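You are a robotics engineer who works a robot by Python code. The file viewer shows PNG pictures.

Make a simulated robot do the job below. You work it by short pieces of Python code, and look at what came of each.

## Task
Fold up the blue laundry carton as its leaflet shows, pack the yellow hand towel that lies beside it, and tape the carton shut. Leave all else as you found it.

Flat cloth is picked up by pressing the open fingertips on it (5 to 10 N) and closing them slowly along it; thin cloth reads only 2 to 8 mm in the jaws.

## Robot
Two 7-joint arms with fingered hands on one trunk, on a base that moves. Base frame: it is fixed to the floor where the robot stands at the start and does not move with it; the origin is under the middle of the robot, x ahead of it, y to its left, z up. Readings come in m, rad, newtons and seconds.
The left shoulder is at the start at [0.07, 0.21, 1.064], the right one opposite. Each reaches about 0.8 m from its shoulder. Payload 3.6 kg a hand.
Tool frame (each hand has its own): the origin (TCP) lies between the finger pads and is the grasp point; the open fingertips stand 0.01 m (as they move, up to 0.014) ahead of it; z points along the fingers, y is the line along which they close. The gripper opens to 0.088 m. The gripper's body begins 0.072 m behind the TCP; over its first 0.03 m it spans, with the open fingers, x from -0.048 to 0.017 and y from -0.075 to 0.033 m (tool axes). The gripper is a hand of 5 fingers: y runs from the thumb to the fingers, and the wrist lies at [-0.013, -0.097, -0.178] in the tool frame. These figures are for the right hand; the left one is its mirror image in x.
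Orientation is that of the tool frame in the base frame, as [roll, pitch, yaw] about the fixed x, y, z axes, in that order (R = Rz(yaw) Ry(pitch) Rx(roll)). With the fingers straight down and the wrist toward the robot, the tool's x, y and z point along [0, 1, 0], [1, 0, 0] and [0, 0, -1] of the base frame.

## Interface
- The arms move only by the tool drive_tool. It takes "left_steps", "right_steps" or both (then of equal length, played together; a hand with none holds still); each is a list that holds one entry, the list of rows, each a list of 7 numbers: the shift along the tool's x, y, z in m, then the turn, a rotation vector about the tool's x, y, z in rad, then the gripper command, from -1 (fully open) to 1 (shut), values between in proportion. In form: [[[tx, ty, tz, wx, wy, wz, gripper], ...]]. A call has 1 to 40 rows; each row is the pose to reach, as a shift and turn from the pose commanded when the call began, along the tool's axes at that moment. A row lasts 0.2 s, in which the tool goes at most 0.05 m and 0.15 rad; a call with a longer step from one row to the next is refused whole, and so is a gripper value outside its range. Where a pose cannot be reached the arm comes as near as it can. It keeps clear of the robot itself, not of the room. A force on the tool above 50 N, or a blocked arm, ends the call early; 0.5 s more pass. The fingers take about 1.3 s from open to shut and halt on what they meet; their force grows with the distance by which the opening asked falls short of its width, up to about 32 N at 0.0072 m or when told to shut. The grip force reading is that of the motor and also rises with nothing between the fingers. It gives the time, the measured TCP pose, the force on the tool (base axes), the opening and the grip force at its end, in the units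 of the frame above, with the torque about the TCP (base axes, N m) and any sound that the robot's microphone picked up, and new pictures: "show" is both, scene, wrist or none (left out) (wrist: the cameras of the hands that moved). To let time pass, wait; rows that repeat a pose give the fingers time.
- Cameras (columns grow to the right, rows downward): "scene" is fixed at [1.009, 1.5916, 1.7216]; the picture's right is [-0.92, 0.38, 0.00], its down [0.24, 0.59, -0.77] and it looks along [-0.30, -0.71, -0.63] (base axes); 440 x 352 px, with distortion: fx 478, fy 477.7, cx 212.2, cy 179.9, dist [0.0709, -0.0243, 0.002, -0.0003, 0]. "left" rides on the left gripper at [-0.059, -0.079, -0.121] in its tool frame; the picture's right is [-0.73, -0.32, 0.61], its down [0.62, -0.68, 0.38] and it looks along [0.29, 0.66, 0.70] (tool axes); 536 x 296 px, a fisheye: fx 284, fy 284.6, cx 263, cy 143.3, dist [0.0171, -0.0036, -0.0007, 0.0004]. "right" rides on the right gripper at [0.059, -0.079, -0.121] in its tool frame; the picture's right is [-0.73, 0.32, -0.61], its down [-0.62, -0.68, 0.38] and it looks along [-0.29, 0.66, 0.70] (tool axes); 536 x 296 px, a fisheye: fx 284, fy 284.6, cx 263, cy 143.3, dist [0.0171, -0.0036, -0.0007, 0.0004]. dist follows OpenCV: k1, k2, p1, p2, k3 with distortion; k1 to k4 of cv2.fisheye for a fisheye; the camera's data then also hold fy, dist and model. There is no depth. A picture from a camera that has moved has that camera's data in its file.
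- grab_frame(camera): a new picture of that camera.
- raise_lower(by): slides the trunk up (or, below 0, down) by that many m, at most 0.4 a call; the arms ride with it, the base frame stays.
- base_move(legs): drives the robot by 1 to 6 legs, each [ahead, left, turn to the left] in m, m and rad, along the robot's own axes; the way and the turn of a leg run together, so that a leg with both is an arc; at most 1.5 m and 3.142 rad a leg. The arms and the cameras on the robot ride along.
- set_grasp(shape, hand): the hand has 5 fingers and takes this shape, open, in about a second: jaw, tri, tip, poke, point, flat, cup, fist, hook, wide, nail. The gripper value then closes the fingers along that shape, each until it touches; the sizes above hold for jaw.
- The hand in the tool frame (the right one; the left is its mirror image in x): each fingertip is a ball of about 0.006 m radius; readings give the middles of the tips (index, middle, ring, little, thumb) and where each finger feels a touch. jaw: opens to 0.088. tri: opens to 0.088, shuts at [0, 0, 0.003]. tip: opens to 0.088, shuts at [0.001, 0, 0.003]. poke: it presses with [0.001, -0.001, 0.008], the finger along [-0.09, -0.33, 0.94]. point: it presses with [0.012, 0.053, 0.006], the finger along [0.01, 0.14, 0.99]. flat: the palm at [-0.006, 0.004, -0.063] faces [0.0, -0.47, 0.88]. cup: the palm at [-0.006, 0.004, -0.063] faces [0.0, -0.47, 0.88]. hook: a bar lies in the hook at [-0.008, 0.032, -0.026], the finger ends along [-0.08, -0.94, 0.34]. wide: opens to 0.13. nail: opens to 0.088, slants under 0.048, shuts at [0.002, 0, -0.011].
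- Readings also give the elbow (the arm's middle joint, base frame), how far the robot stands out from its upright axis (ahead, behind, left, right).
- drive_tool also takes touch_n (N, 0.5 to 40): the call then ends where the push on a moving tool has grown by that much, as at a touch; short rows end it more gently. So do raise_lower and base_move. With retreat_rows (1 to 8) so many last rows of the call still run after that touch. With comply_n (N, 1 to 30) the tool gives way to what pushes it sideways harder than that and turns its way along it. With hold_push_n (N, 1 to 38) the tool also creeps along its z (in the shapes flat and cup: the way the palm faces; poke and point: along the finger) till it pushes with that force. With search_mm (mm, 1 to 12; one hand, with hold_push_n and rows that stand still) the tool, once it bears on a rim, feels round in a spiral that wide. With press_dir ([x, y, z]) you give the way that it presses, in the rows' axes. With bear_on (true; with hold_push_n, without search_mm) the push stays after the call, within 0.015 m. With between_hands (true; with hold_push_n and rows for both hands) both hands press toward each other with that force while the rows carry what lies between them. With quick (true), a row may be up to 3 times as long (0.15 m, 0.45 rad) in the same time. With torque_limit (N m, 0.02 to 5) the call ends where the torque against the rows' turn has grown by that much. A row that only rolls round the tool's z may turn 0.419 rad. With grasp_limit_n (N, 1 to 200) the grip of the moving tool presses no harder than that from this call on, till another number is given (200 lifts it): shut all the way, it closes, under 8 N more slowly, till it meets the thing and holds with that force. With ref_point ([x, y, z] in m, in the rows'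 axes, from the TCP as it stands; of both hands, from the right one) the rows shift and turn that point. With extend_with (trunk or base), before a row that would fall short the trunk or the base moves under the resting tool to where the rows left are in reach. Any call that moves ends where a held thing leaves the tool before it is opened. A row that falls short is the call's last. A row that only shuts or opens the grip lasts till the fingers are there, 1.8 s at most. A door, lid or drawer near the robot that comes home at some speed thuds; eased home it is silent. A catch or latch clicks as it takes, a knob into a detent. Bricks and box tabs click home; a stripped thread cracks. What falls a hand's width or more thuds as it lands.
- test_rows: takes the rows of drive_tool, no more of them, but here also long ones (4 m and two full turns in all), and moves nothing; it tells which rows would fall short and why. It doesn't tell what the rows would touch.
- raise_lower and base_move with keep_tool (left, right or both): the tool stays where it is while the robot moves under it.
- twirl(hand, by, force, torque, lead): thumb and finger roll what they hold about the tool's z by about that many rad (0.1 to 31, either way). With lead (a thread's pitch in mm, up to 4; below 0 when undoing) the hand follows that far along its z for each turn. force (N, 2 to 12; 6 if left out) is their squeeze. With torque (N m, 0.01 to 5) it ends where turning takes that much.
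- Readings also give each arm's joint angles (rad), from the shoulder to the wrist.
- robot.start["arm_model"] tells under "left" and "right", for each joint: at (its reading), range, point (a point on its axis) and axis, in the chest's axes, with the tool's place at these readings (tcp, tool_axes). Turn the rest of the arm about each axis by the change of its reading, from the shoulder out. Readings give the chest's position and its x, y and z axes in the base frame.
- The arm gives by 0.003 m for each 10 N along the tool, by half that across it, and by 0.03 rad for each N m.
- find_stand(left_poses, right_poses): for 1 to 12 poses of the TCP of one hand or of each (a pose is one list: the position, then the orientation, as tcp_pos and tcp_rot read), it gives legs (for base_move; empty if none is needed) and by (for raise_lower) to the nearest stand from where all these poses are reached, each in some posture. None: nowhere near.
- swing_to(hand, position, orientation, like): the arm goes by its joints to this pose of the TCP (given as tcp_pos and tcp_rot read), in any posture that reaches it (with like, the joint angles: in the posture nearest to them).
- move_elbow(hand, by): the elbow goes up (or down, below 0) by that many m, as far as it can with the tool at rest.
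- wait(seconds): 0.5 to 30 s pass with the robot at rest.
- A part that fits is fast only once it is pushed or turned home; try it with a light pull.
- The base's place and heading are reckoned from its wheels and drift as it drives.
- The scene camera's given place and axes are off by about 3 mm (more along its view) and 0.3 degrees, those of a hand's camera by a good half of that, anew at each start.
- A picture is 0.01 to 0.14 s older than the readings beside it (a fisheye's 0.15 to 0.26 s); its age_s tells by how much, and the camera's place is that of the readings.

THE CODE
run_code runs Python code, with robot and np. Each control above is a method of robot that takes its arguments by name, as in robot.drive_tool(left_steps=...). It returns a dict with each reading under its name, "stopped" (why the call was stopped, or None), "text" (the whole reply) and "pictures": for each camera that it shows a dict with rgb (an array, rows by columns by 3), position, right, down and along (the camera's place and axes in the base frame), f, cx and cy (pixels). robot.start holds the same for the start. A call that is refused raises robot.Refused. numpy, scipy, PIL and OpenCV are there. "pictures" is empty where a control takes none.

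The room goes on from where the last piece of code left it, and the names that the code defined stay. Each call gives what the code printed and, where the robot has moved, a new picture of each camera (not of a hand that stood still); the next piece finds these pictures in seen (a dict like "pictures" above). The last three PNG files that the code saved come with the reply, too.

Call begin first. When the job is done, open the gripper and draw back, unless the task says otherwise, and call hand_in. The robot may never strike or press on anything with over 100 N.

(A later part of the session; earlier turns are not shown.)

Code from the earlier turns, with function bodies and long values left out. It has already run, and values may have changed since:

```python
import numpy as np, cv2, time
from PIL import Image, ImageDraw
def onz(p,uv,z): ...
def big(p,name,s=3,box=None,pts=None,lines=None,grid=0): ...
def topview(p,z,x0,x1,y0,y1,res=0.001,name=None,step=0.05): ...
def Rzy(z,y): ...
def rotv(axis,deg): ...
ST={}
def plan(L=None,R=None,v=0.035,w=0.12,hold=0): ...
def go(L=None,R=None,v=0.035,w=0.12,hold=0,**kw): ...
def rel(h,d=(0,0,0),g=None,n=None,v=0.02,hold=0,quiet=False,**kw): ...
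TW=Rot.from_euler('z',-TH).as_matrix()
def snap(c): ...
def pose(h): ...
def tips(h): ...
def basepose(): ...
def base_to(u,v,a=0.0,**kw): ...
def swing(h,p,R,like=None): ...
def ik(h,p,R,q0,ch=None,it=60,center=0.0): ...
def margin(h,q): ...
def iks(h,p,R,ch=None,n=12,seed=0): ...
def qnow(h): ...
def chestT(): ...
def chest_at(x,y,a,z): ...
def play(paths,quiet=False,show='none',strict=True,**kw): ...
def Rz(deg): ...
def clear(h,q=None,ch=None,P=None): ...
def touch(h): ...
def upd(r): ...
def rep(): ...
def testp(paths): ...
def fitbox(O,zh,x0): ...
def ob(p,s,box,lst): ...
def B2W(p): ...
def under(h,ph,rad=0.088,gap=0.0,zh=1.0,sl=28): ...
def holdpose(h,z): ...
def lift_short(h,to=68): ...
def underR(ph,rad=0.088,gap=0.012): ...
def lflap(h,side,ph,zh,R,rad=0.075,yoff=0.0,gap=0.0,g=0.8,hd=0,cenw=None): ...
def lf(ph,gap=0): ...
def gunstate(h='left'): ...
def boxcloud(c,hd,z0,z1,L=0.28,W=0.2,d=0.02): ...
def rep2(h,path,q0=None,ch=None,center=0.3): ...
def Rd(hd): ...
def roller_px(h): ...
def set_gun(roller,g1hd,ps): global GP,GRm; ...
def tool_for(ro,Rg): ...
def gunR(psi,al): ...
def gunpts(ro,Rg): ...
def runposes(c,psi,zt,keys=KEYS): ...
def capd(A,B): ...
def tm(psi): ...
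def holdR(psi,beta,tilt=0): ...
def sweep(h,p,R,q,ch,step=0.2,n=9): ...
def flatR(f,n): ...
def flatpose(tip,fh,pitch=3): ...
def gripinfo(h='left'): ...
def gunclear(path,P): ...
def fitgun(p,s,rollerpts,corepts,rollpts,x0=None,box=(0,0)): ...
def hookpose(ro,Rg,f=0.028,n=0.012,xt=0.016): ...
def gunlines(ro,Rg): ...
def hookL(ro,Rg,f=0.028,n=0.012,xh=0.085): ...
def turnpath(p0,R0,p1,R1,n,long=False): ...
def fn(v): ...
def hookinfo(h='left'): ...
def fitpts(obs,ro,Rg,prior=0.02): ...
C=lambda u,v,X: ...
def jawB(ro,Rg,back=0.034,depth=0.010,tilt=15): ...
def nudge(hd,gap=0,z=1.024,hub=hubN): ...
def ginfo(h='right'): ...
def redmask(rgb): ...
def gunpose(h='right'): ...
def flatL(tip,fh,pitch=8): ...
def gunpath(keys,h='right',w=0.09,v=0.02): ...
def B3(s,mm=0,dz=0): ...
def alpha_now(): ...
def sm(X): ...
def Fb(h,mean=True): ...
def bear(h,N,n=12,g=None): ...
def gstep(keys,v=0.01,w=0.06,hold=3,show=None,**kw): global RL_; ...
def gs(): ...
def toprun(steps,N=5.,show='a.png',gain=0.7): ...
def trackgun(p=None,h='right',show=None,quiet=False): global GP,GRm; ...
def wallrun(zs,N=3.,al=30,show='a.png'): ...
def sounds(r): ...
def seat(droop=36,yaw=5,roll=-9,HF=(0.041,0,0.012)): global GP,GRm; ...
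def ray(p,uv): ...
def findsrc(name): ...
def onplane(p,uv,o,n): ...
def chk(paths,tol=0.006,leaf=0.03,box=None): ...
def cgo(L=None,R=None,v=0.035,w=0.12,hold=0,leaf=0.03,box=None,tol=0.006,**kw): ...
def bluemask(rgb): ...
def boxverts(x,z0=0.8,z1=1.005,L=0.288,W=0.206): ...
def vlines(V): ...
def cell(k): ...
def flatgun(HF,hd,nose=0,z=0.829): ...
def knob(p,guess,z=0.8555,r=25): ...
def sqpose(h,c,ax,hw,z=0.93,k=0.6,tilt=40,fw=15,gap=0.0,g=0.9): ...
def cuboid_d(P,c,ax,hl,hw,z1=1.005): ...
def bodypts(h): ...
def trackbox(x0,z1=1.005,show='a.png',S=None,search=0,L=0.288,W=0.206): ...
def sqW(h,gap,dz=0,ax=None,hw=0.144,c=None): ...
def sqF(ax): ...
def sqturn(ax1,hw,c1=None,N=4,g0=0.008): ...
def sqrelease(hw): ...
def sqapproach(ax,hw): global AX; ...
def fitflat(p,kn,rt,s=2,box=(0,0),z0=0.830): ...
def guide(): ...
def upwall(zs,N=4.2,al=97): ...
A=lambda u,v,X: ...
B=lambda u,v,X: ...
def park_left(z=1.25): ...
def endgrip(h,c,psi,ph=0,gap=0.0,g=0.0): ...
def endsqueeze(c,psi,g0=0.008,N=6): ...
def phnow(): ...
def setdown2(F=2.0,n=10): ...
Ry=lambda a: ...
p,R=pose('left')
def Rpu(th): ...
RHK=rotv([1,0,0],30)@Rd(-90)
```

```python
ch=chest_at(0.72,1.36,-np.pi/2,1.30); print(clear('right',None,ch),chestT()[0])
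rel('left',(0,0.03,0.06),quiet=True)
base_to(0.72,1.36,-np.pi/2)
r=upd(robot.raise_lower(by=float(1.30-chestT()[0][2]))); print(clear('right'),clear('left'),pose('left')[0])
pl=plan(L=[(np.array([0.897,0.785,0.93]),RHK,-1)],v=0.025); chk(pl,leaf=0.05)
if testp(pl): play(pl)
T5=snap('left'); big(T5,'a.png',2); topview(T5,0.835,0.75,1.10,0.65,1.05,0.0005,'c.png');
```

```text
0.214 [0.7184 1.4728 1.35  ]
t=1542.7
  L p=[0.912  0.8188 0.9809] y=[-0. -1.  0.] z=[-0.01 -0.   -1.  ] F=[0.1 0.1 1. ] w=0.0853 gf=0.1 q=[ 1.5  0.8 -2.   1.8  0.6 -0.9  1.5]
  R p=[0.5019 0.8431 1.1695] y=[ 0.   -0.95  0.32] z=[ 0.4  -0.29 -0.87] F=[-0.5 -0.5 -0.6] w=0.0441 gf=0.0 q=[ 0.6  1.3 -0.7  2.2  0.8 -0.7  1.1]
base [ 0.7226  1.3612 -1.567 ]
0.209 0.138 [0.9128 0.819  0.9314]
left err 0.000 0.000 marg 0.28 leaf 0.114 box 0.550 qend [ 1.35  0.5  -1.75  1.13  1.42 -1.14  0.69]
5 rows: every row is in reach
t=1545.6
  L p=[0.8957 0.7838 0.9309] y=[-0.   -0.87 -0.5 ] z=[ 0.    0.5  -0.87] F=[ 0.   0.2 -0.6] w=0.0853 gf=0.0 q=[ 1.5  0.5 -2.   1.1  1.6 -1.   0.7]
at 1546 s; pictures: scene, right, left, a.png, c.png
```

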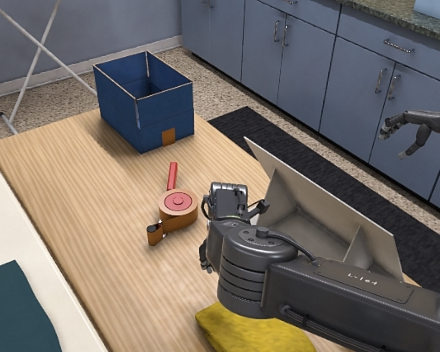

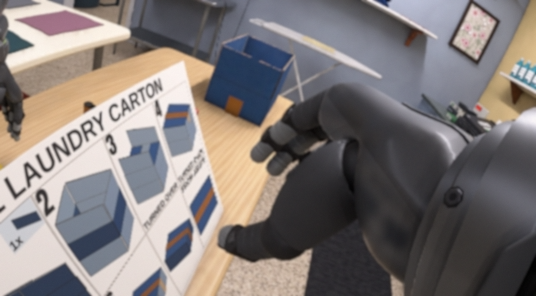

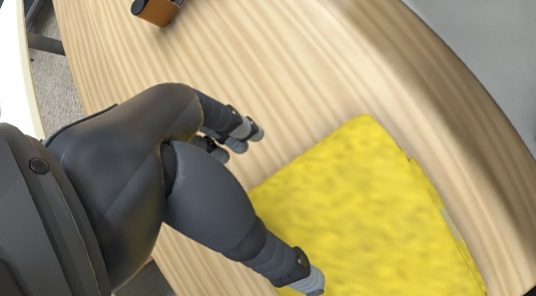

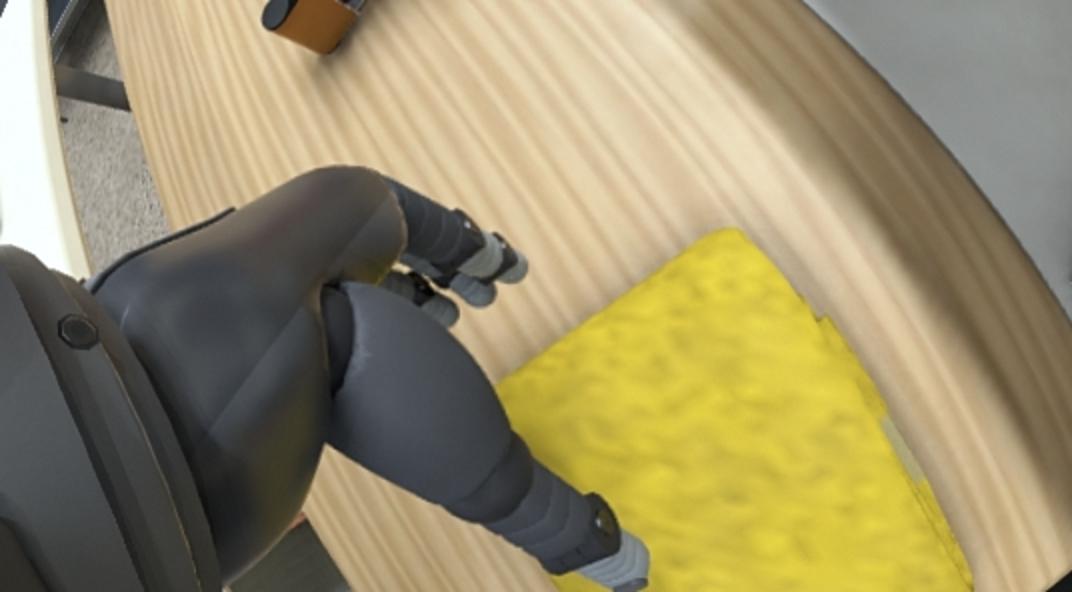

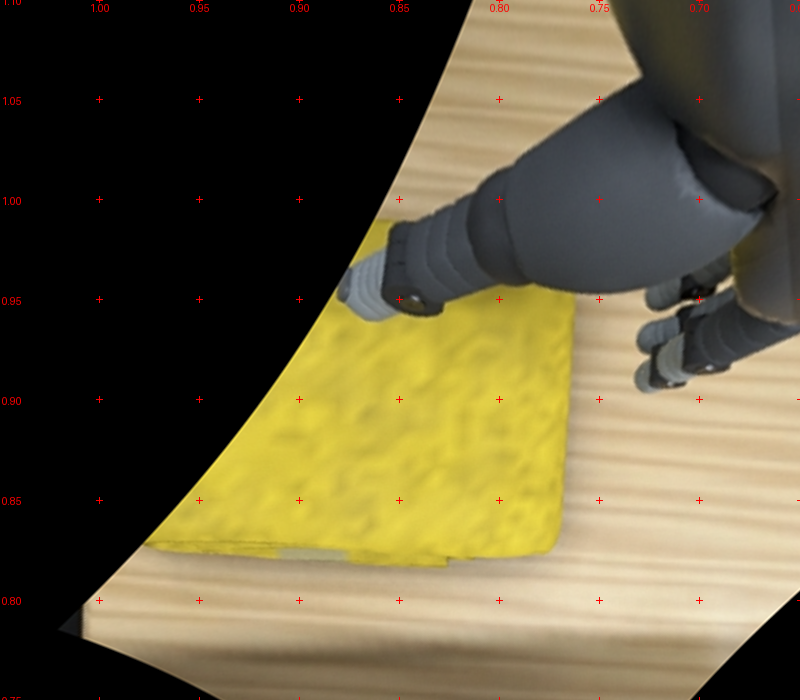

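```python
p=np.array([0.897,0.782,0.85])
r=go(L=[(p,RHK,-1)],v=0.008,touch_n=4,quiet=True); print(r['stopped'],pose('left')[0],tips('left').round(3))
if not r['stopped']:
    go(L=[(p+[0,0.06,0],RHK,-1)],v=0.005,hold=2); print(touch('left'))
    T5=snap('left'); topview(T5,0.835,0.75,1.10,0.72,1.15,0.0006,'a.png')
    go(L=[(p+[0,0.112,0],RHK,-1)],v=0.005,hold=2); print(touch('left'))
    T5=snap('left'); topview(T5,0.835,0.75,1.10,0.72,1.15,0.0006,'b.png')
```

```text
None [0.8989 0.7826 0.8485] [[0.894 0.743 0.822]
 [0.908 0.741 0.821]
 [0.922 0.739 0.824]
 [0.935 0.734 0.84 ]
 [0.9   0.825 0.873]]
t=1552.8
  L p=[0.8978 0.8422 0.8501] y=[-0.   -0.87 -0.5 ] z=[ 0.    0.5  -0.87] F=[ 0.7  0.8 -0.2] w=0.0862 gf=0.0 q=[ 1.4  0.5 -2.1  1.3  1.4 -0.9  0.9]
  left_mean force: [-0.13, -0.26, -0.14]
  right_mean force: [-0.01, 0.17, 0.51]
[]
t=1555.5
  L p=[0.8953 0.8933 0.8489] y=[-0.   -0.87 -0.5 ] z=[ 0.    0.5  -0.87] F=[-0.9  0.1  0. ] w=0.0868 gf=0.1 q=[ 1.4  0.6 -2.2  1.5  1.3 -0.8  1.1]
  left_mean force: [0.18, -0.82, 0.46]
  left_touch: [-, [0.0098, 0.0453, 0.0054], -, -, -]
  right_mean force: [0.0, -0.01, -0.06]
[None, [0.905, 0.857, 0.822], None, None, None]
at 1556 s; pictures: scene, left, a.png, b.png
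```

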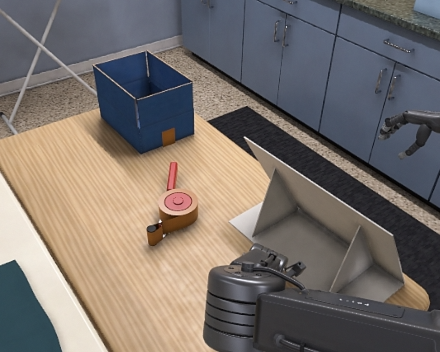

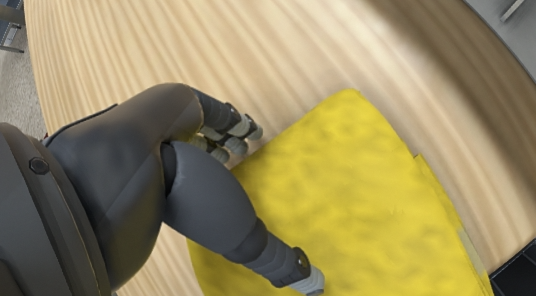

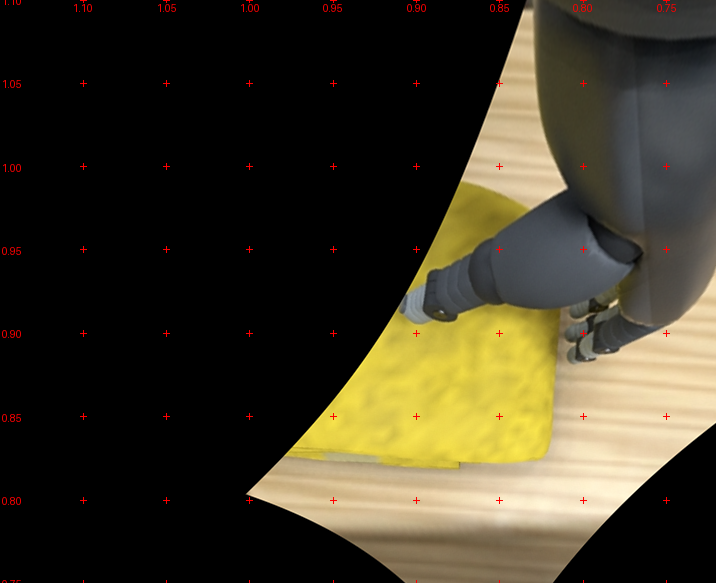

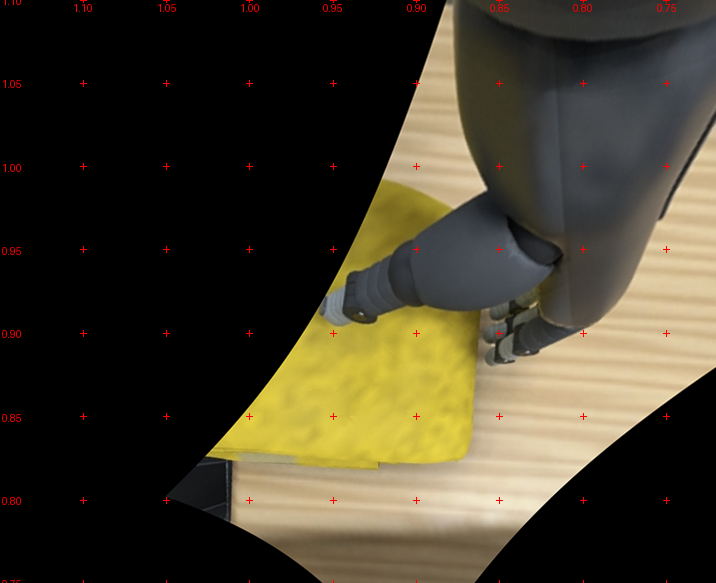

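```python
rel('left',(0,-0.012,0.01),v=0.006,quiet=True); rel('left',(0,0,0.11),v=0.025,quiet=True)
base_to(0.66,1.72,-np.pi/2)
r=upd(robot.raise_lower(by=float(1.25-chestT()[0][2]))); print(pose('left')[0],pose('right')[0])
pP=np.array([0.905,1.20,0.95]); q,e,a=ik('left',pP,Rpu(0),np.array([0.8,0.6,-1.5,1.4,-0.1,-0.8,-1.6]),None,60,0.5); print(q.round(2),e)
swing('left',pP,Rpu(0),like=q)
cgo(L=[(np.array([0.905,1.15,0.84]),Rpu(0),-1)],v=0.02)
T6=snap('left'); big(T6,'a.png',2,grid=20)
```

```text
t=1561.0
  L p=[0.8323 1.2436 0.9678] y=[ 0.   -0.87 -0.5 ] z=[ 0.    0.5  -0.87] F=[ 0.1 -0.3 -0.5] w=0.0868 gf=0.0 q=[ 1.6  0.7 -2.1  1.7  1.4 -1.1  1.1]
  R p=[0.4389 1.2022 1.1197] y=[ 0.   -0.95  0.32] z=[ 0.4  -0.29 -0.87] F=[ 0.6 -0.6  0.3] w=0.0441 gf=0.0 q=[ 0.6  1.3 -0.7  2.2  0.8 -0.7  1.1]
base [ 0.6557  1.7194 -1.567 ]
[0.8334 1.2428 0.9208] [0.4381 1.2015 1.0717]
[ 0.7   1.08 -1.3   2.14  0.01 -1.04 -1.71] 4.9710429464155206e-06
t=1565.0
  L p=[0.9057 1.1993 0.9495] y=[ 0.  0. -1.] z=[-0. -1. -0.] F=[0.3 0.1 0. ] w=0.0868 gf=0.0 q=[ 0.7  1.1 -1.3  2.1  0.  -1.  -1.7]
left err 0.000 0.000 marg 0.41 leaf 0.208 box 0.985 qend [ 0.6   0.83 -1.29  1.66 -0.16 -0.79 -1.65]
t=1567.0
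  L p=[0.9036 1.153  0.8404] y=[ 0.  0. -1.] z=[-0. -1. -0.] F=[-0.4 -0.6  0. ] w=0.0868 gf=0.0 q=[ 0.6  0.8 -1.3  1.7 -0.2 -0.8 -1.6]
at 1567 s; pictures: scene, right, left, a.png
```

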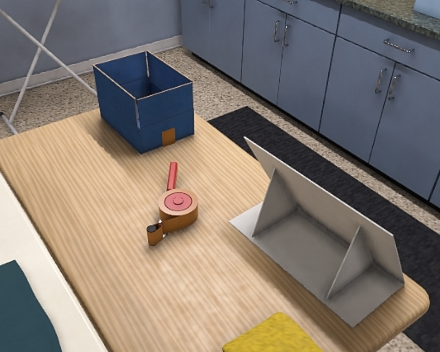

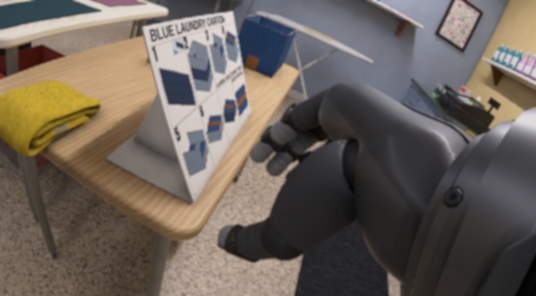

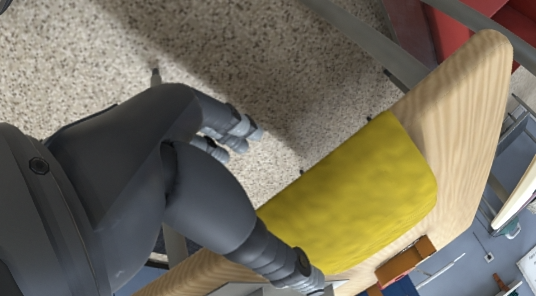

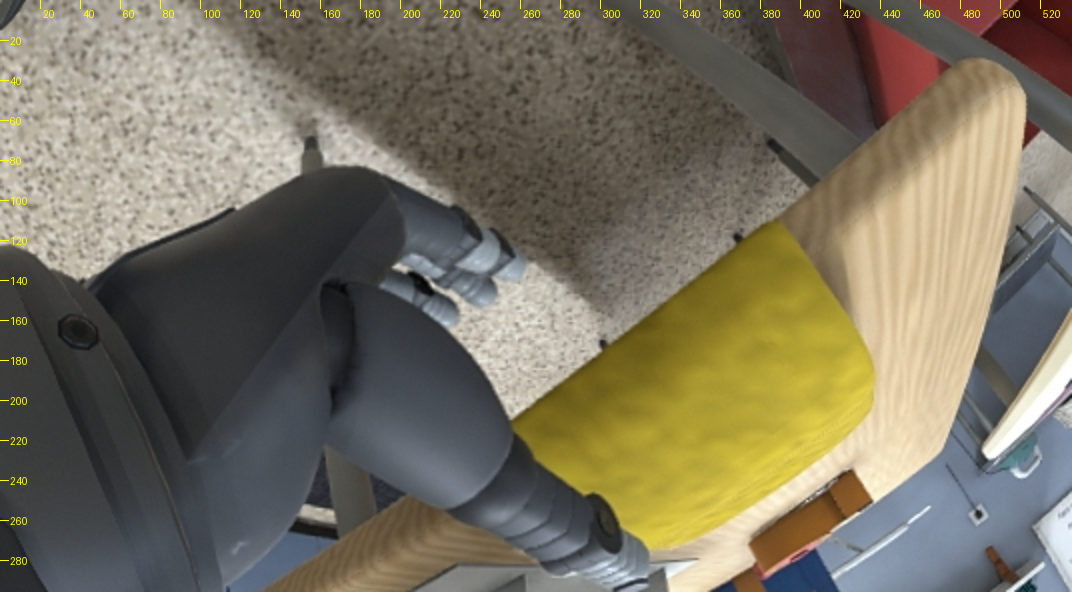

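```python
pr=snap('right'); big(pr,'a.png',6,box=(0,60,180,250),grid=10)
for z in(0.81,0.82): print(z,[onz(T6,uv,z).round(3) for uv in[(390,111),(257,211)]],onz(pr,(33,156),z).round(3),onz(pr,(100,105),z).round(3))
print([onz(pr,uv,0.80).round(3) for uv in[(60,163),(120,205),(160,228)]])
topview(pr,0.815,0.7,1.1,0.8,1.2,0.0006,'b.png'); topview(pr,0.80,0.5,1.1,0.8,1.2,0.0008,'c.png');
```

```text
0.81 [array([0.987, 1.1  , 0.81 ]), array([0.862, 1.105, 0.81 ])] [0.813 1.08  0.81 ] [0.838 0.855 0.81 ]
0.82 [array([0.985, 1.116, 0.82 ]), array([0.872, 1.121, 0.82 ])] [0.803 1.086 0.82 ] [0.827 0.867 0.82 ]
[array([0.769, 1.05 , 0.8  ]), array([0.62 , 1.056, 0.8  ]), array([0.542, 1.057, 0.8  ])]
at 1567 s; pictures: a.png, b.png, c.png
```

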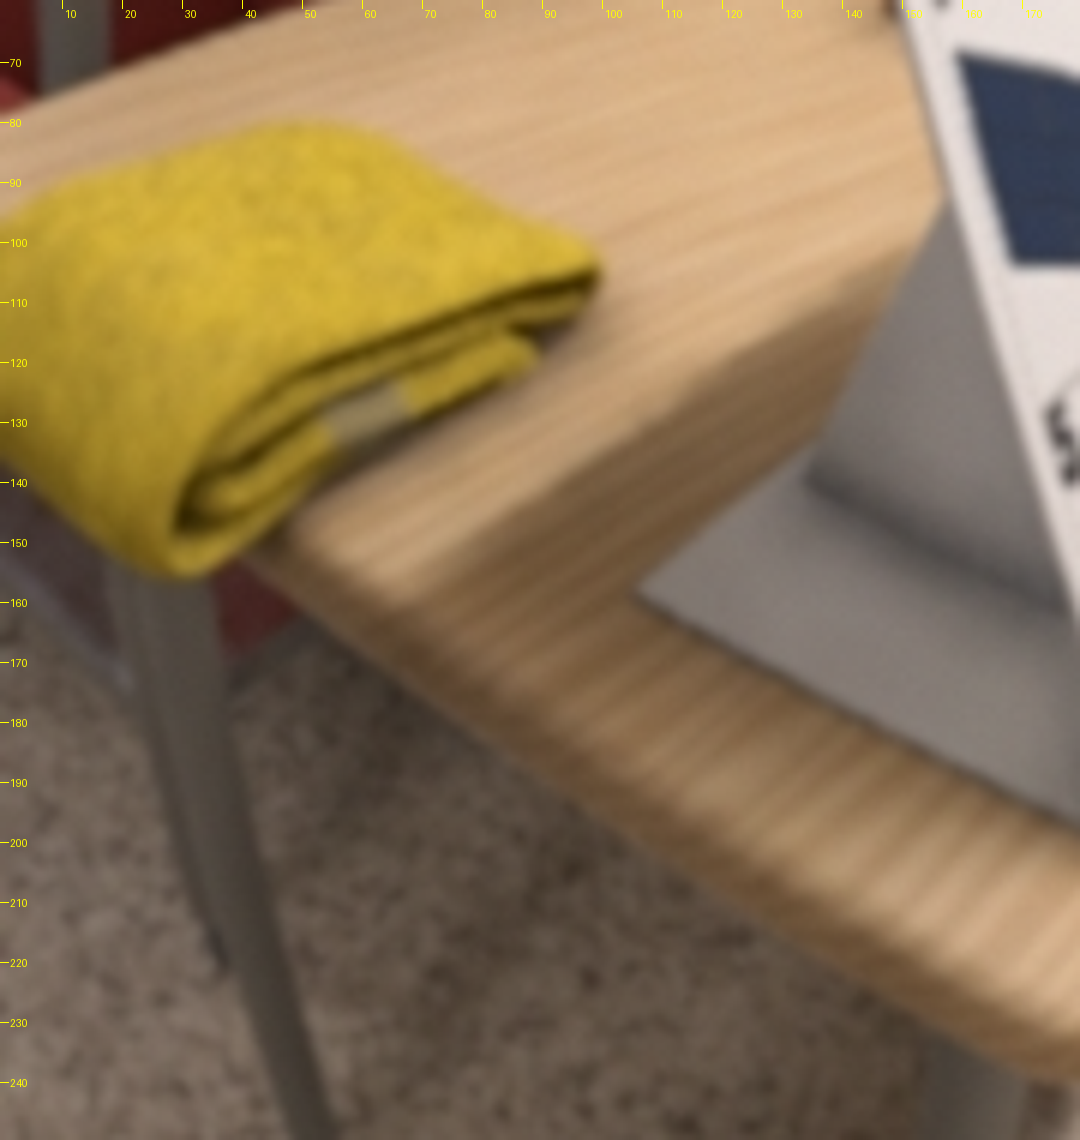

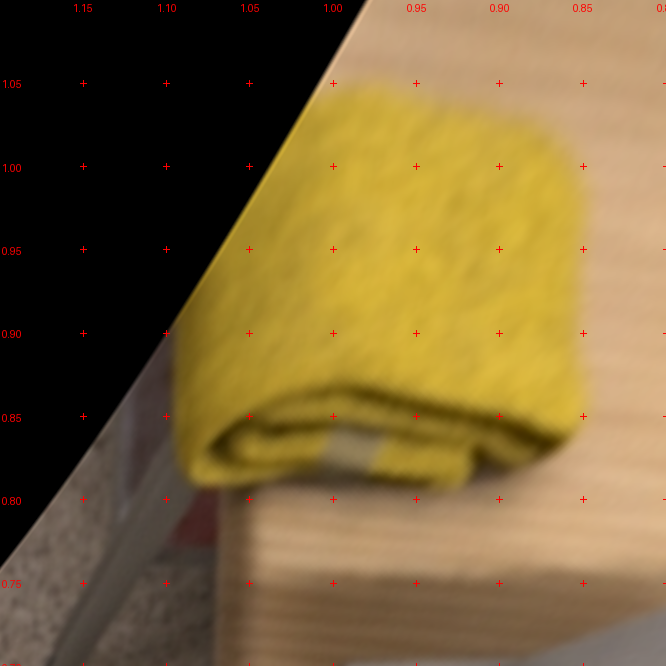

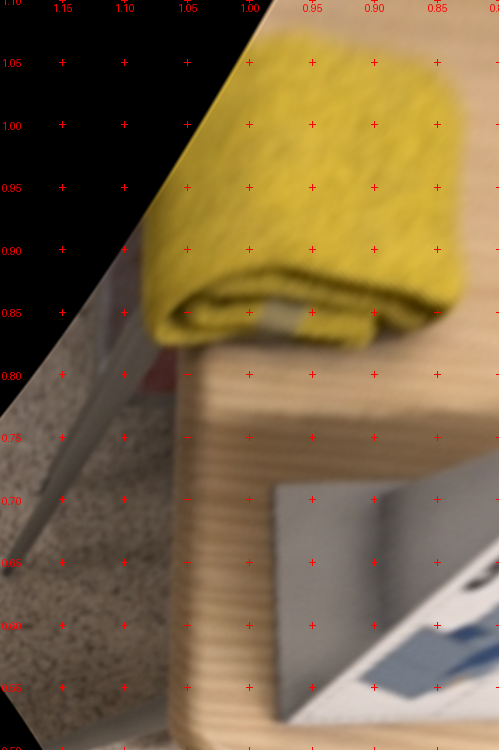

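```python
go(L=[(np.array([0.908,1.12,0.8275]),Rpu(0),-1)],v=0.012,quiet=True)
r=go(L=[(np.array([0.908,1.068,0.8275]),Rpu(0),-1)],v=0.005,touch_n=3); print(tips('left').round(3))
if not r['stopped']:
    p,R=pose('left'); play({'left':[(p,R,g) for g in(-0.8,-0.6,-0.45,-0.3,-0.2,0,0.3,0.6,1,1,1)]},grasp_limit_n=200,quiet=True); ginfo('left'); print(touch('left'))
big(snap('left'),'a.png',2); big(snap('right'),'b.png',4,box=(0,40,250,250))
```

```text
t=1570.8
  L p=[0.9077 1.0661 0.8257] y=[-0. -0. -1.] z=[-0. -1.  0.] F=[-0.1 -0.9  0.3] w=0.0868 gf=0.0 q=[ 0.8  0.6 -1.3  1.2 -0.  -0.6 -1.7]
[[0.913 1.063 0.777]
 [0.899 1.063 0.776]
 [0.884 1.066 0.776]
 [0.872 1.083 0.779]
 [0.907 1.066 0.875]]
 w 0.0416 gf 32.3 F [-1.1 -1.   1.9] M [-0.05 -0.04 -0.01] 
  touch [[-0.0051, 0.0285, 0.0036], [0.0097, 0.0289, 0.0032], [0.0229, 0.0293, 0.0005], None, [0.0003, -0.0269, 0.004]] 
  tips [[-0.005, 0.0322, 0.0036], [0.0087, 0.033, 0.0032], [0.0225, 0.0328, 0.0], [0.036, 0.0325, -0.0101], [-0.0006, -0.0303, 0.0036]]
[[0.912, 1.063, 0.798], [0.897, 1.063, 0.797], [0.884, 1.066, 0.797], None, [0.906, 1.063, 0.853]]
at 1574 s; pictures: scene, left, a.png, b.png
```

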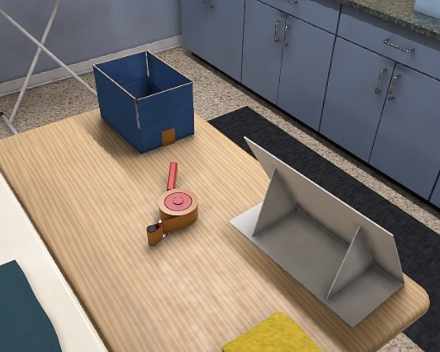

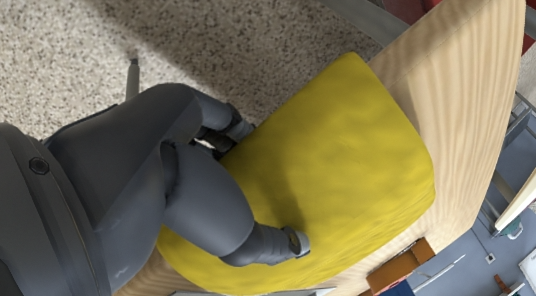

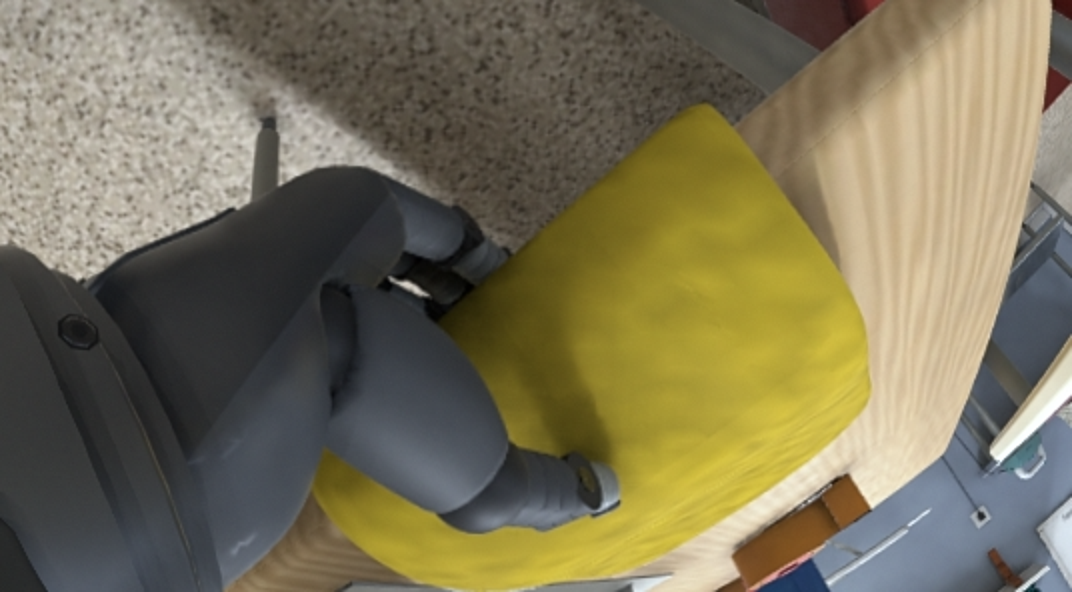

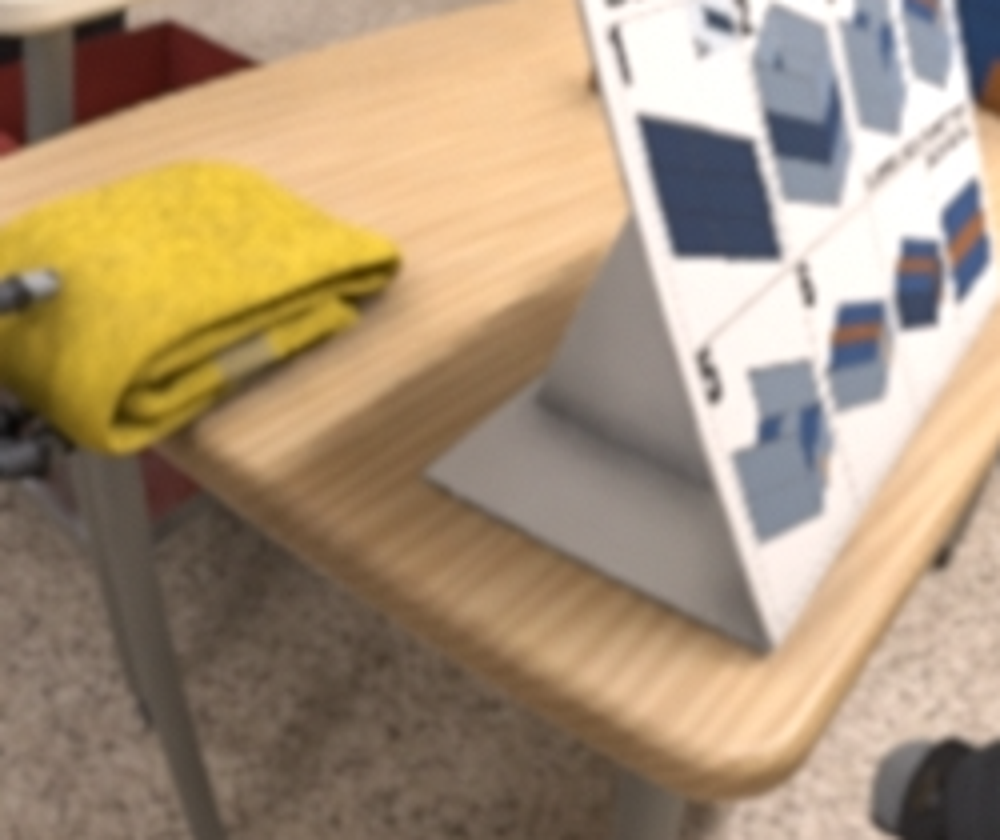

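```python
p,R=pose('left'); TOWP=R.T@(np.array([0.903,0.975,0.8275])-p); TOWR=R.T.copy(); print(TOWP)
rel('left',(0,0,0.04),v=0.005,hold=3,quiet=True); ginfo('left'); print(TW@np.array(ST['left_mean force'])); a=snap('left')['rgb']
upd(robot.wait(seconds=6)); ginfo('left'); print(TW@np.array(ST['left_mean force'])); b_=snap('left')['rgb']
Image.fromarray(np.vstack([a,b_])).save('a.png'); big(snap('right'),'b.png',4,box=(0,0,250,220))
```

```text
[ 0.0036 -0.0008  0.0915]
 w 0.0412 gf 32.3 F [ 0.9 -0.1 -1.9] M [0.06 0.02 0.  ] 
  touch [[-0.0054, 0.0306, 0.0035], [0.0086, 0.0295, 0.0019], [0.023, 0.0298, -0.0005], None, [0.0005, -0.0257, 0.003]] 
  tips [[-0.0055, 0.0315, 0.0025], [0.0087, 0.033, 0.0032], [0.0225, 0.0328, 0.0], [0.036, 0.0325, -0.0101], [0.0008, -0.0291, 0.0032]]
[ 0.2395 -0.2087 -1.34  ]
 w 0.0411 gf 31.9 F [-0.3 -0.5 -1.9] M [0.09 0.01 0.01] 
  touch [[-0.005, 0.0291, 0.0031], [0.0085, 0.0284, 0.0013], [0.0231, 0.0298, -0.0018], None, [0.0001, -0.0257, 0.0032]] 
  tips [[-0.0055, 0.0315, 0.0025], [0.0083, 0.0328, 0.0036], [0.0225, 0.0328, 0.0], [0.0352, 0.0321, -0.0095], [0.0008, -0.0291, 0.0032]]
[-0.1064 -0.0167 -1.44  ]
at 1582 s; pictures: scene, left, a.png, b.png
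```

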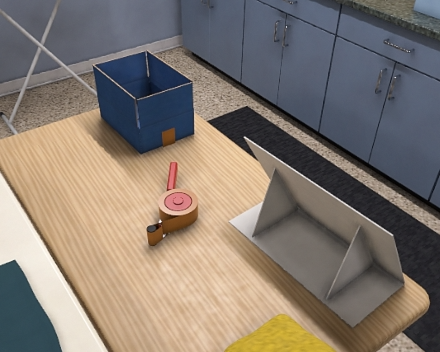

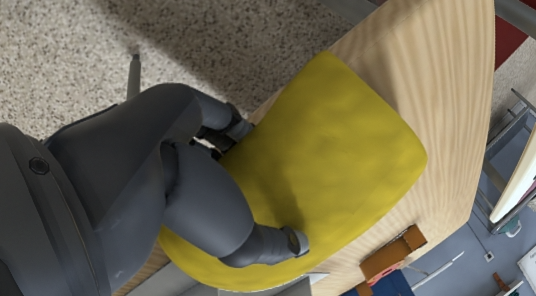

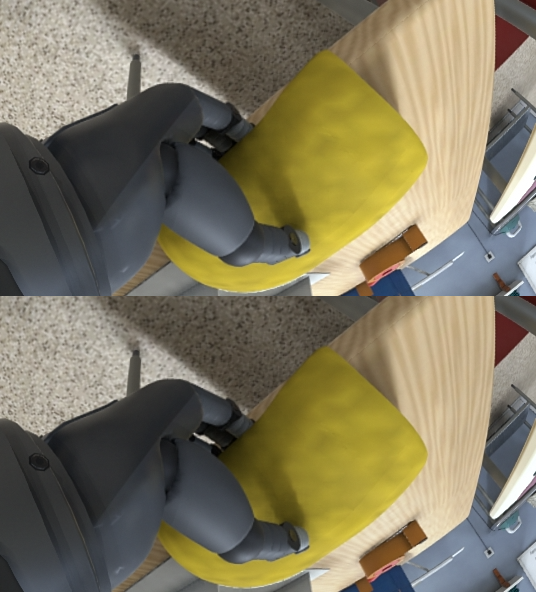

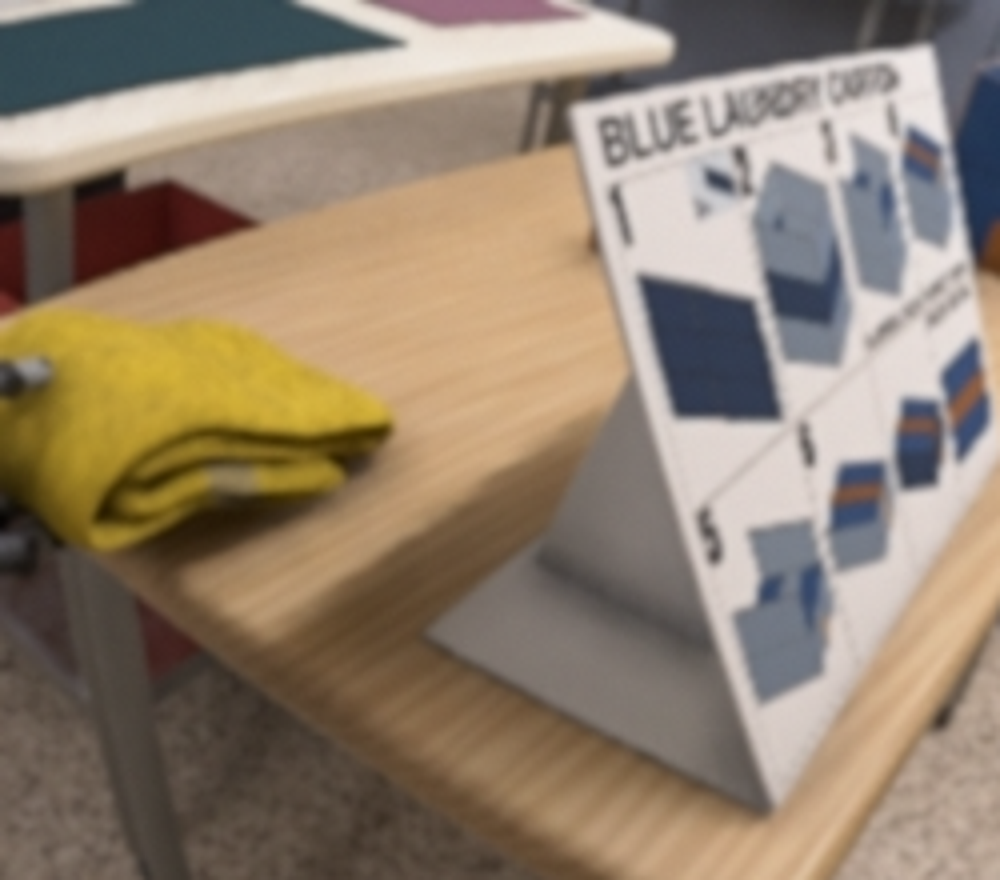

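```python
pl=plan(L=[(np.array([0.908,1.05,0.94]),Rpu(15),1),(np.array([0.908,1.02,1.05]),Rpu(35),1)],v=0.012,w=0.05,hold=4); chk(pl,leaf=0.05)
if testp(pl): play(pl)
ginfo('left'); print(TW@np.array(ST['left_mean force']))
big(snap('left'),'a.png',2); big(snap('right'),'b.png',4,box=(0,0,250,220)); big(snap('scene'),'c.png',4,box=(150,180,440,352))
```

```text
left err 0.000 0.000 marg 0.24 leaf 0.161 box 0.862 qend [ 1.65  0.57 -1.79  1.11  1.54 -1.18 -2.58]
21 rows: every row is in reach
t=1586.5
  L p=[0.9099 1.0204 1.0499] y=[ 0.    0.57 -0.82] z=[-0.   -0.82 -0.57] F=[-0.2  0.2 -1.6] w=0.0411 gf=32.4 q=[ 1.5  0.6 -1.5  1.1  1.3 -1.3 -2.6]
  left_mean force: [0.31, 0.05, -1.89]
  left_touch: [[-0.0053, 0.0293, 0.0024], [0.0106, 0.0295, 0.0018], [0.0248, 0.0288, -0.0014], -, [-0.0002, -0.0259, 0.0032]]
  right_mean force: [-0.02, 0.14, -0.19]
 w 0.0411 gf 32.4 F [-0.2  0.2 -1.6] M [ 0.05 -0.02 -0.01] 
  touch [[-0.0053, 0.0293, 0.0024], [0.0106, 0.0295, 0.0018], [0.0248, 0.0288, -0.0014], None, [-0.0002, -0.0259, 0.0032]] 
  tips [[-0.0055, 0.0315, 0.0025], [0.0091, 0.0332, 0.0017], [0.0232, 0.0326, 0.0003], [0.0352, 0.0321, -0.0095], [0.0008, -0.0291, 0.0032]]
[ 0.3133 -0.0204 -1.89  ]
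at 1587 s; pictures: scene, left, a.png, b.png, c.png
```

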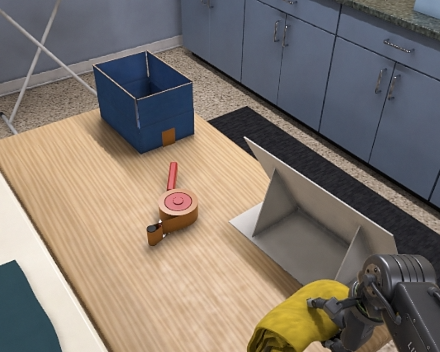

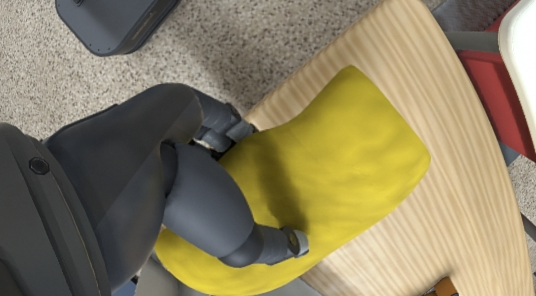

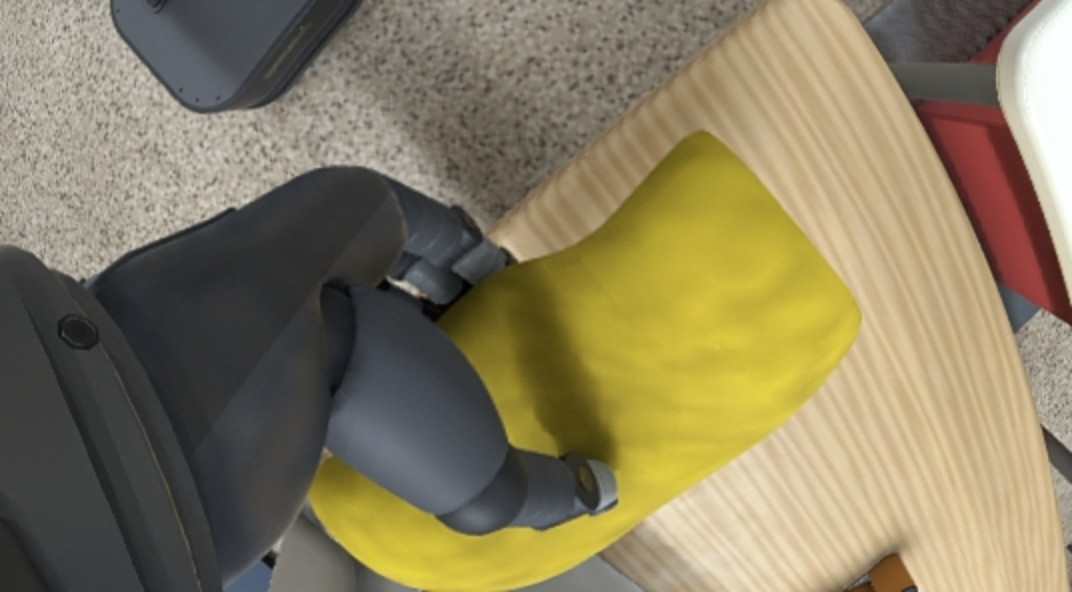

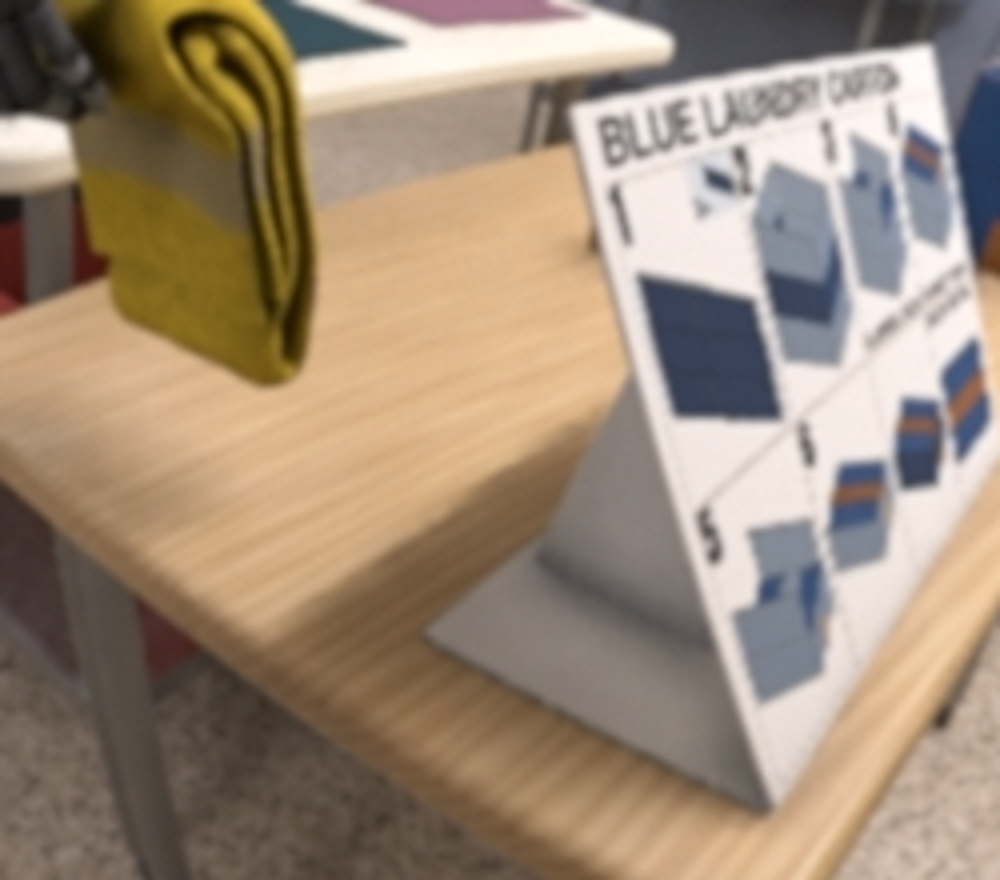

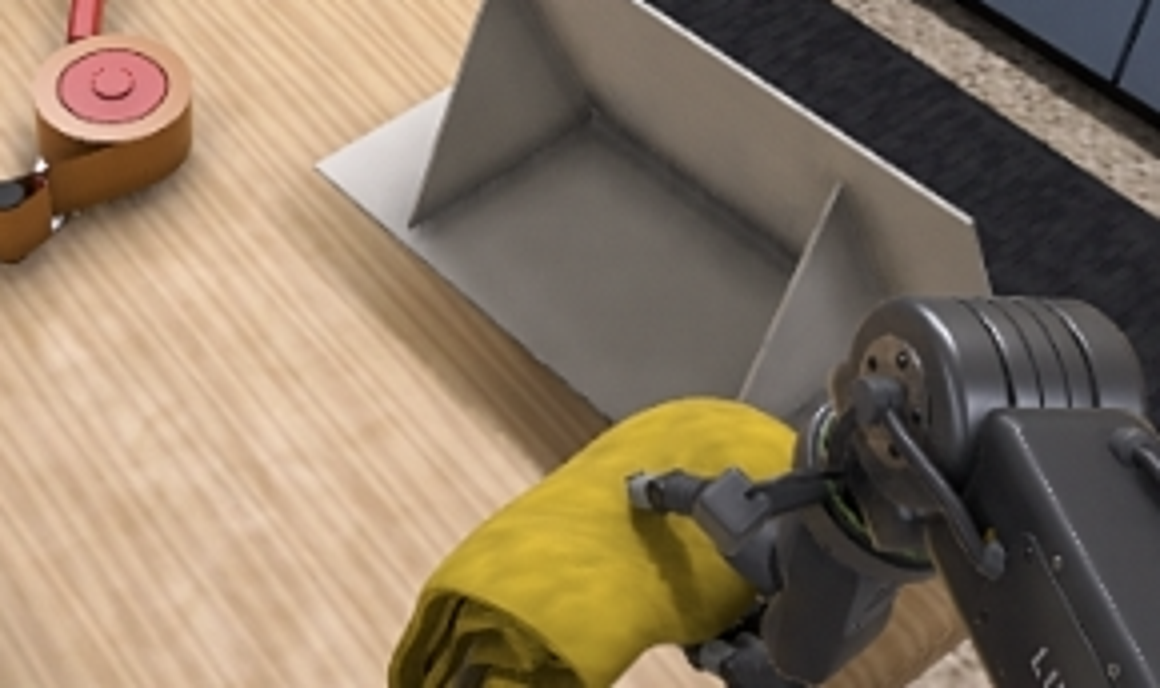

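```python
r=upd(robot.raise_lower(by=float(1.385-chestT()[0][2]))); print(chestT()[0],pose('left')[0])
b=basepose(); Q=Rz(np.degrees(b[2])); pC=np.array([b[0],b[1],0])+Q@[0.52,0.10,1.25]; RC=Q@Rpu(35)
pl=plan(L=[(np.array([0.88,1.12,1.2]),Rz(-30)@Rpu(25),1),(pC,RC,1)],v=0.02,w=0.07,hold=3); chk(pl,leaf=0.05)
if testp(pl): play(pl)
ginfo('left'); big(snap('right'),'b.png',2)
```

```text
[0.6605 1.6943 1.386 ] [0.9094 1.0208 1.1789]
left err 0.072 0.423 marg 0.03 leaf 0.217 box 0.893 qend [ 2.36  0.5  -2.54  2.2   1.5  -0.46 -2.97]
Traceback (most recent call last):
  File "code284", line 3, in <module>
    pl=plan(L=[(np.array([0.88,1.12,1.2]),Rz(-30)@Rpu(25),1),(pC,RC,1)],v=0.02,w=0.07,hold=3); chk(pl,leaf=0.05)
                                                                                               ~~~^^^^^^^^^^^^^^
  File "code209", line 7, in chk
    if not ok: raise Short('check failed')
               ^^^^^^^^^^^^^^^^^^^^^^^^^^^
Short: check failed
at 1589 s; pictures: scene, right, left
```

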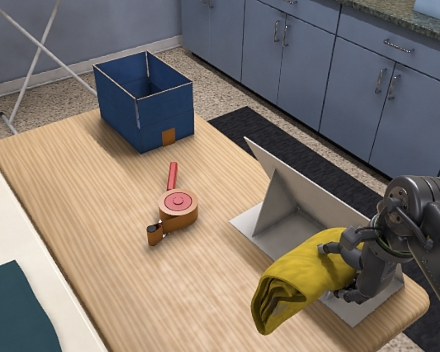

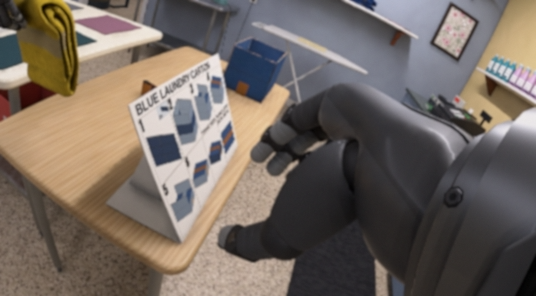

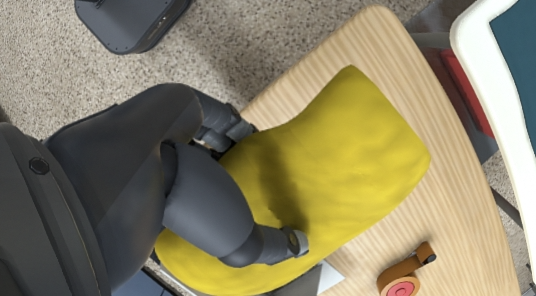

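```python
B0=np.array([b[0],b[1],0])
def rp_(x,y,z,yaw,th): return (B0+Q@[x,y,z],Q@Rz(yaw)@Rpu(th),1)   # yaw 90 = pointing ahead, 0 = pointing right
print(qnow('left').round(2))
C_={'a':[rp_(0.68,0.22,1.15,90,0),rp_(0.6,0.12,1.15,45,-5),rp_(0.52,0.08,1.17,0,0),rp_(0.52,0.08,1.22,0,25)],
    'b':[rp_(0.68,0.22,1.15,90,-15),rp_(0.6,0.12,1.15,45,-20),rp_(0.52,0.08,1.15,0,-10),rp_(0.52,0.08,1.22,0,25)],
    'c':[rp_(0.68,0.22,1.15,80,0),rp_(0.62,0.15,1.15,30,-5),rp_(0.55,0.12,1.17,0,0),rp_(0.55,0.12,1.22,0,25)]}
for k,W in C_.items():
    pl=plan(L=W,v=0.025,w=0.08); print(k,end=' '); o=rep2('left',pl['left']); testp(pl); print([x[0][4:].round(1).tolist() for x in o[::7]])
```

```text
[ 1.47  0.59 -1.45  1.12  1.3  -1.31 -2.61]
a left err 0.000 0.000 marg 0.31 leaf 0.159 box 0.881 qend [ 1.7   0.79 -1.75  1.72 -1.17  1.1  -0.75]
34 rows: every row is in reach
[[1.4, -1.1, -2.5], [0.4, -0.9, -1.9], [0.5, -0.4, -2.1], [-1.1, 0.4, -0.8], [-1.0, 0.9, -1.1]]
b left err 0.000 0.000 marg 0.31 leaf 0.149 box 0.875 qend [ 1.7   0.79 -1.75  1.72 -1.17  1.1  -0.75]
40 rows: every row is in reach
[[1.4, -1.1, -2.5], [0.4, -0.9, -1.9], [-0.1, -0.6, -1.7], [-0.6, 0.0, -1.4], [-1.0, 0.7, -1.3], [-1.1, 1.0, -1.0]]
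c left err 0.000 0.000 marg 0.27 leaf 0.167 box 0.881 qend [ 1.72  0.81 -1.78  1.57 -1.08  1.15 -0.93]
32 rows: every row is in reach
[[1.4, -1.1, -2.5], [0.5, -0.7, -2.0], [0.1, 0.0, -1.6], [-1.0, 0.8, -1.1], [-1.0, 1.1, -1.1]]
at 1589 s; pictures: scene
```

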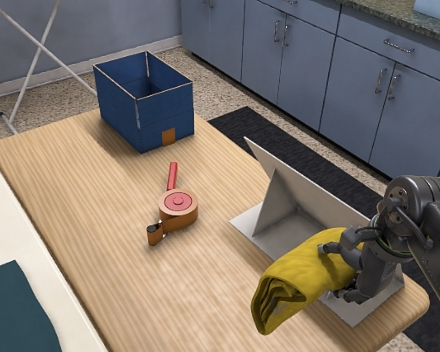

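```python
base_to(0.60,1.97,-np.pi/2)
b=basepose(); Q=Rz(np.degrees(b[2])); B0=np.array([b[0],b[1],0])
W=[rp_(0.68,0.22,1.15,90,-15),rp_(0.6,0.12,1.15,45,-20),rp_(0.52,0.08,1.15,0,-10),rp_(0.52,0.10,1.25,0,20)]
pl=plan(L=W,v=0.025,w=0.08,hold=3); chk(pl)
if testp(pl): play(pl)
ginfo('left'); big(snap('right'),'b.png',2)
```

```text
t=1591.5
  L p=[0.8539 1.2649 1.1788] y=[ 0.    0.57 -0.82] z=[-0.   -0.82 -0.57] F=[ 0.8 -0.4 -1.1] w=0.0411 gf=31.7 q=[ 1.5  0.6 -1.5  1.1  1.3 -1.3 -2.6]
  R p=[0.3833 1.4457 1.1989] y=[ 0.01 -0.95  0.32] z=[ 0.41 -0.29 -0.87] F=[ 0.2 -1.4  0.9] w=0.0441 gf=0.0 q=[ 0.6  1.3 -0.7  2.2  0.7 -0.7  1.1]
  left_touch: [[-0.005, 0.0289, 0.0022], [0.0082, 0.0305, 0.0019], [0.024, 0.0297, -0.001], -, [0.0007, -0.0263, 0.0032]]
base [ 0.6036  1.9662 -1.562 ]
left err 0.000 0.000 marg 0.30 leaf 0.311 box 1.117 qend [ 1.72  0.89 -1.72  1.73 -1.06  1.12 -0.84]
42 rows: every row is in reach
t=1601.4
  L p=[0.7068 1.4477 1.2518] y=[ 0.34  0.   -0.94] z=[-0.94 -0.   -0.34] F=[-1.   0.  -1.4] w=0.0410 gf=31.8 q=[ 1.9  0.9 -2.   1.7 -0.9  1.  -0.9]
  left_touch: [[-0.0064, 0.0293, 0.004], [0.0094, 0.0294, 0.0008], [0.0231, 0.0291, -0.0021], -, [0.001, -0.0267, 0.0028]]
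 w 0.0410 gf 31.8 F [-1.   0.  -1.4] M [-0.01 -0.11 -0.02] 
  touch [[-0.0064, 0.0293, 0.004], [0.0094, 0.0294, 0.0008], [0.0231, 0.0291, -0.0021], None, [0.001, -0.0267, 0.0028]] 
  tips [[-0.0043, 0.0322, 0.0043], [0.0092, 0.0326, 0.0025], [0.0235, 0.0334, -0.0012], [0.0352, 0.0321, -0.0095], [0.0001, -0.0296, 0.0038]]
at 1601 s; pictures: scene, right, left, b.png
```

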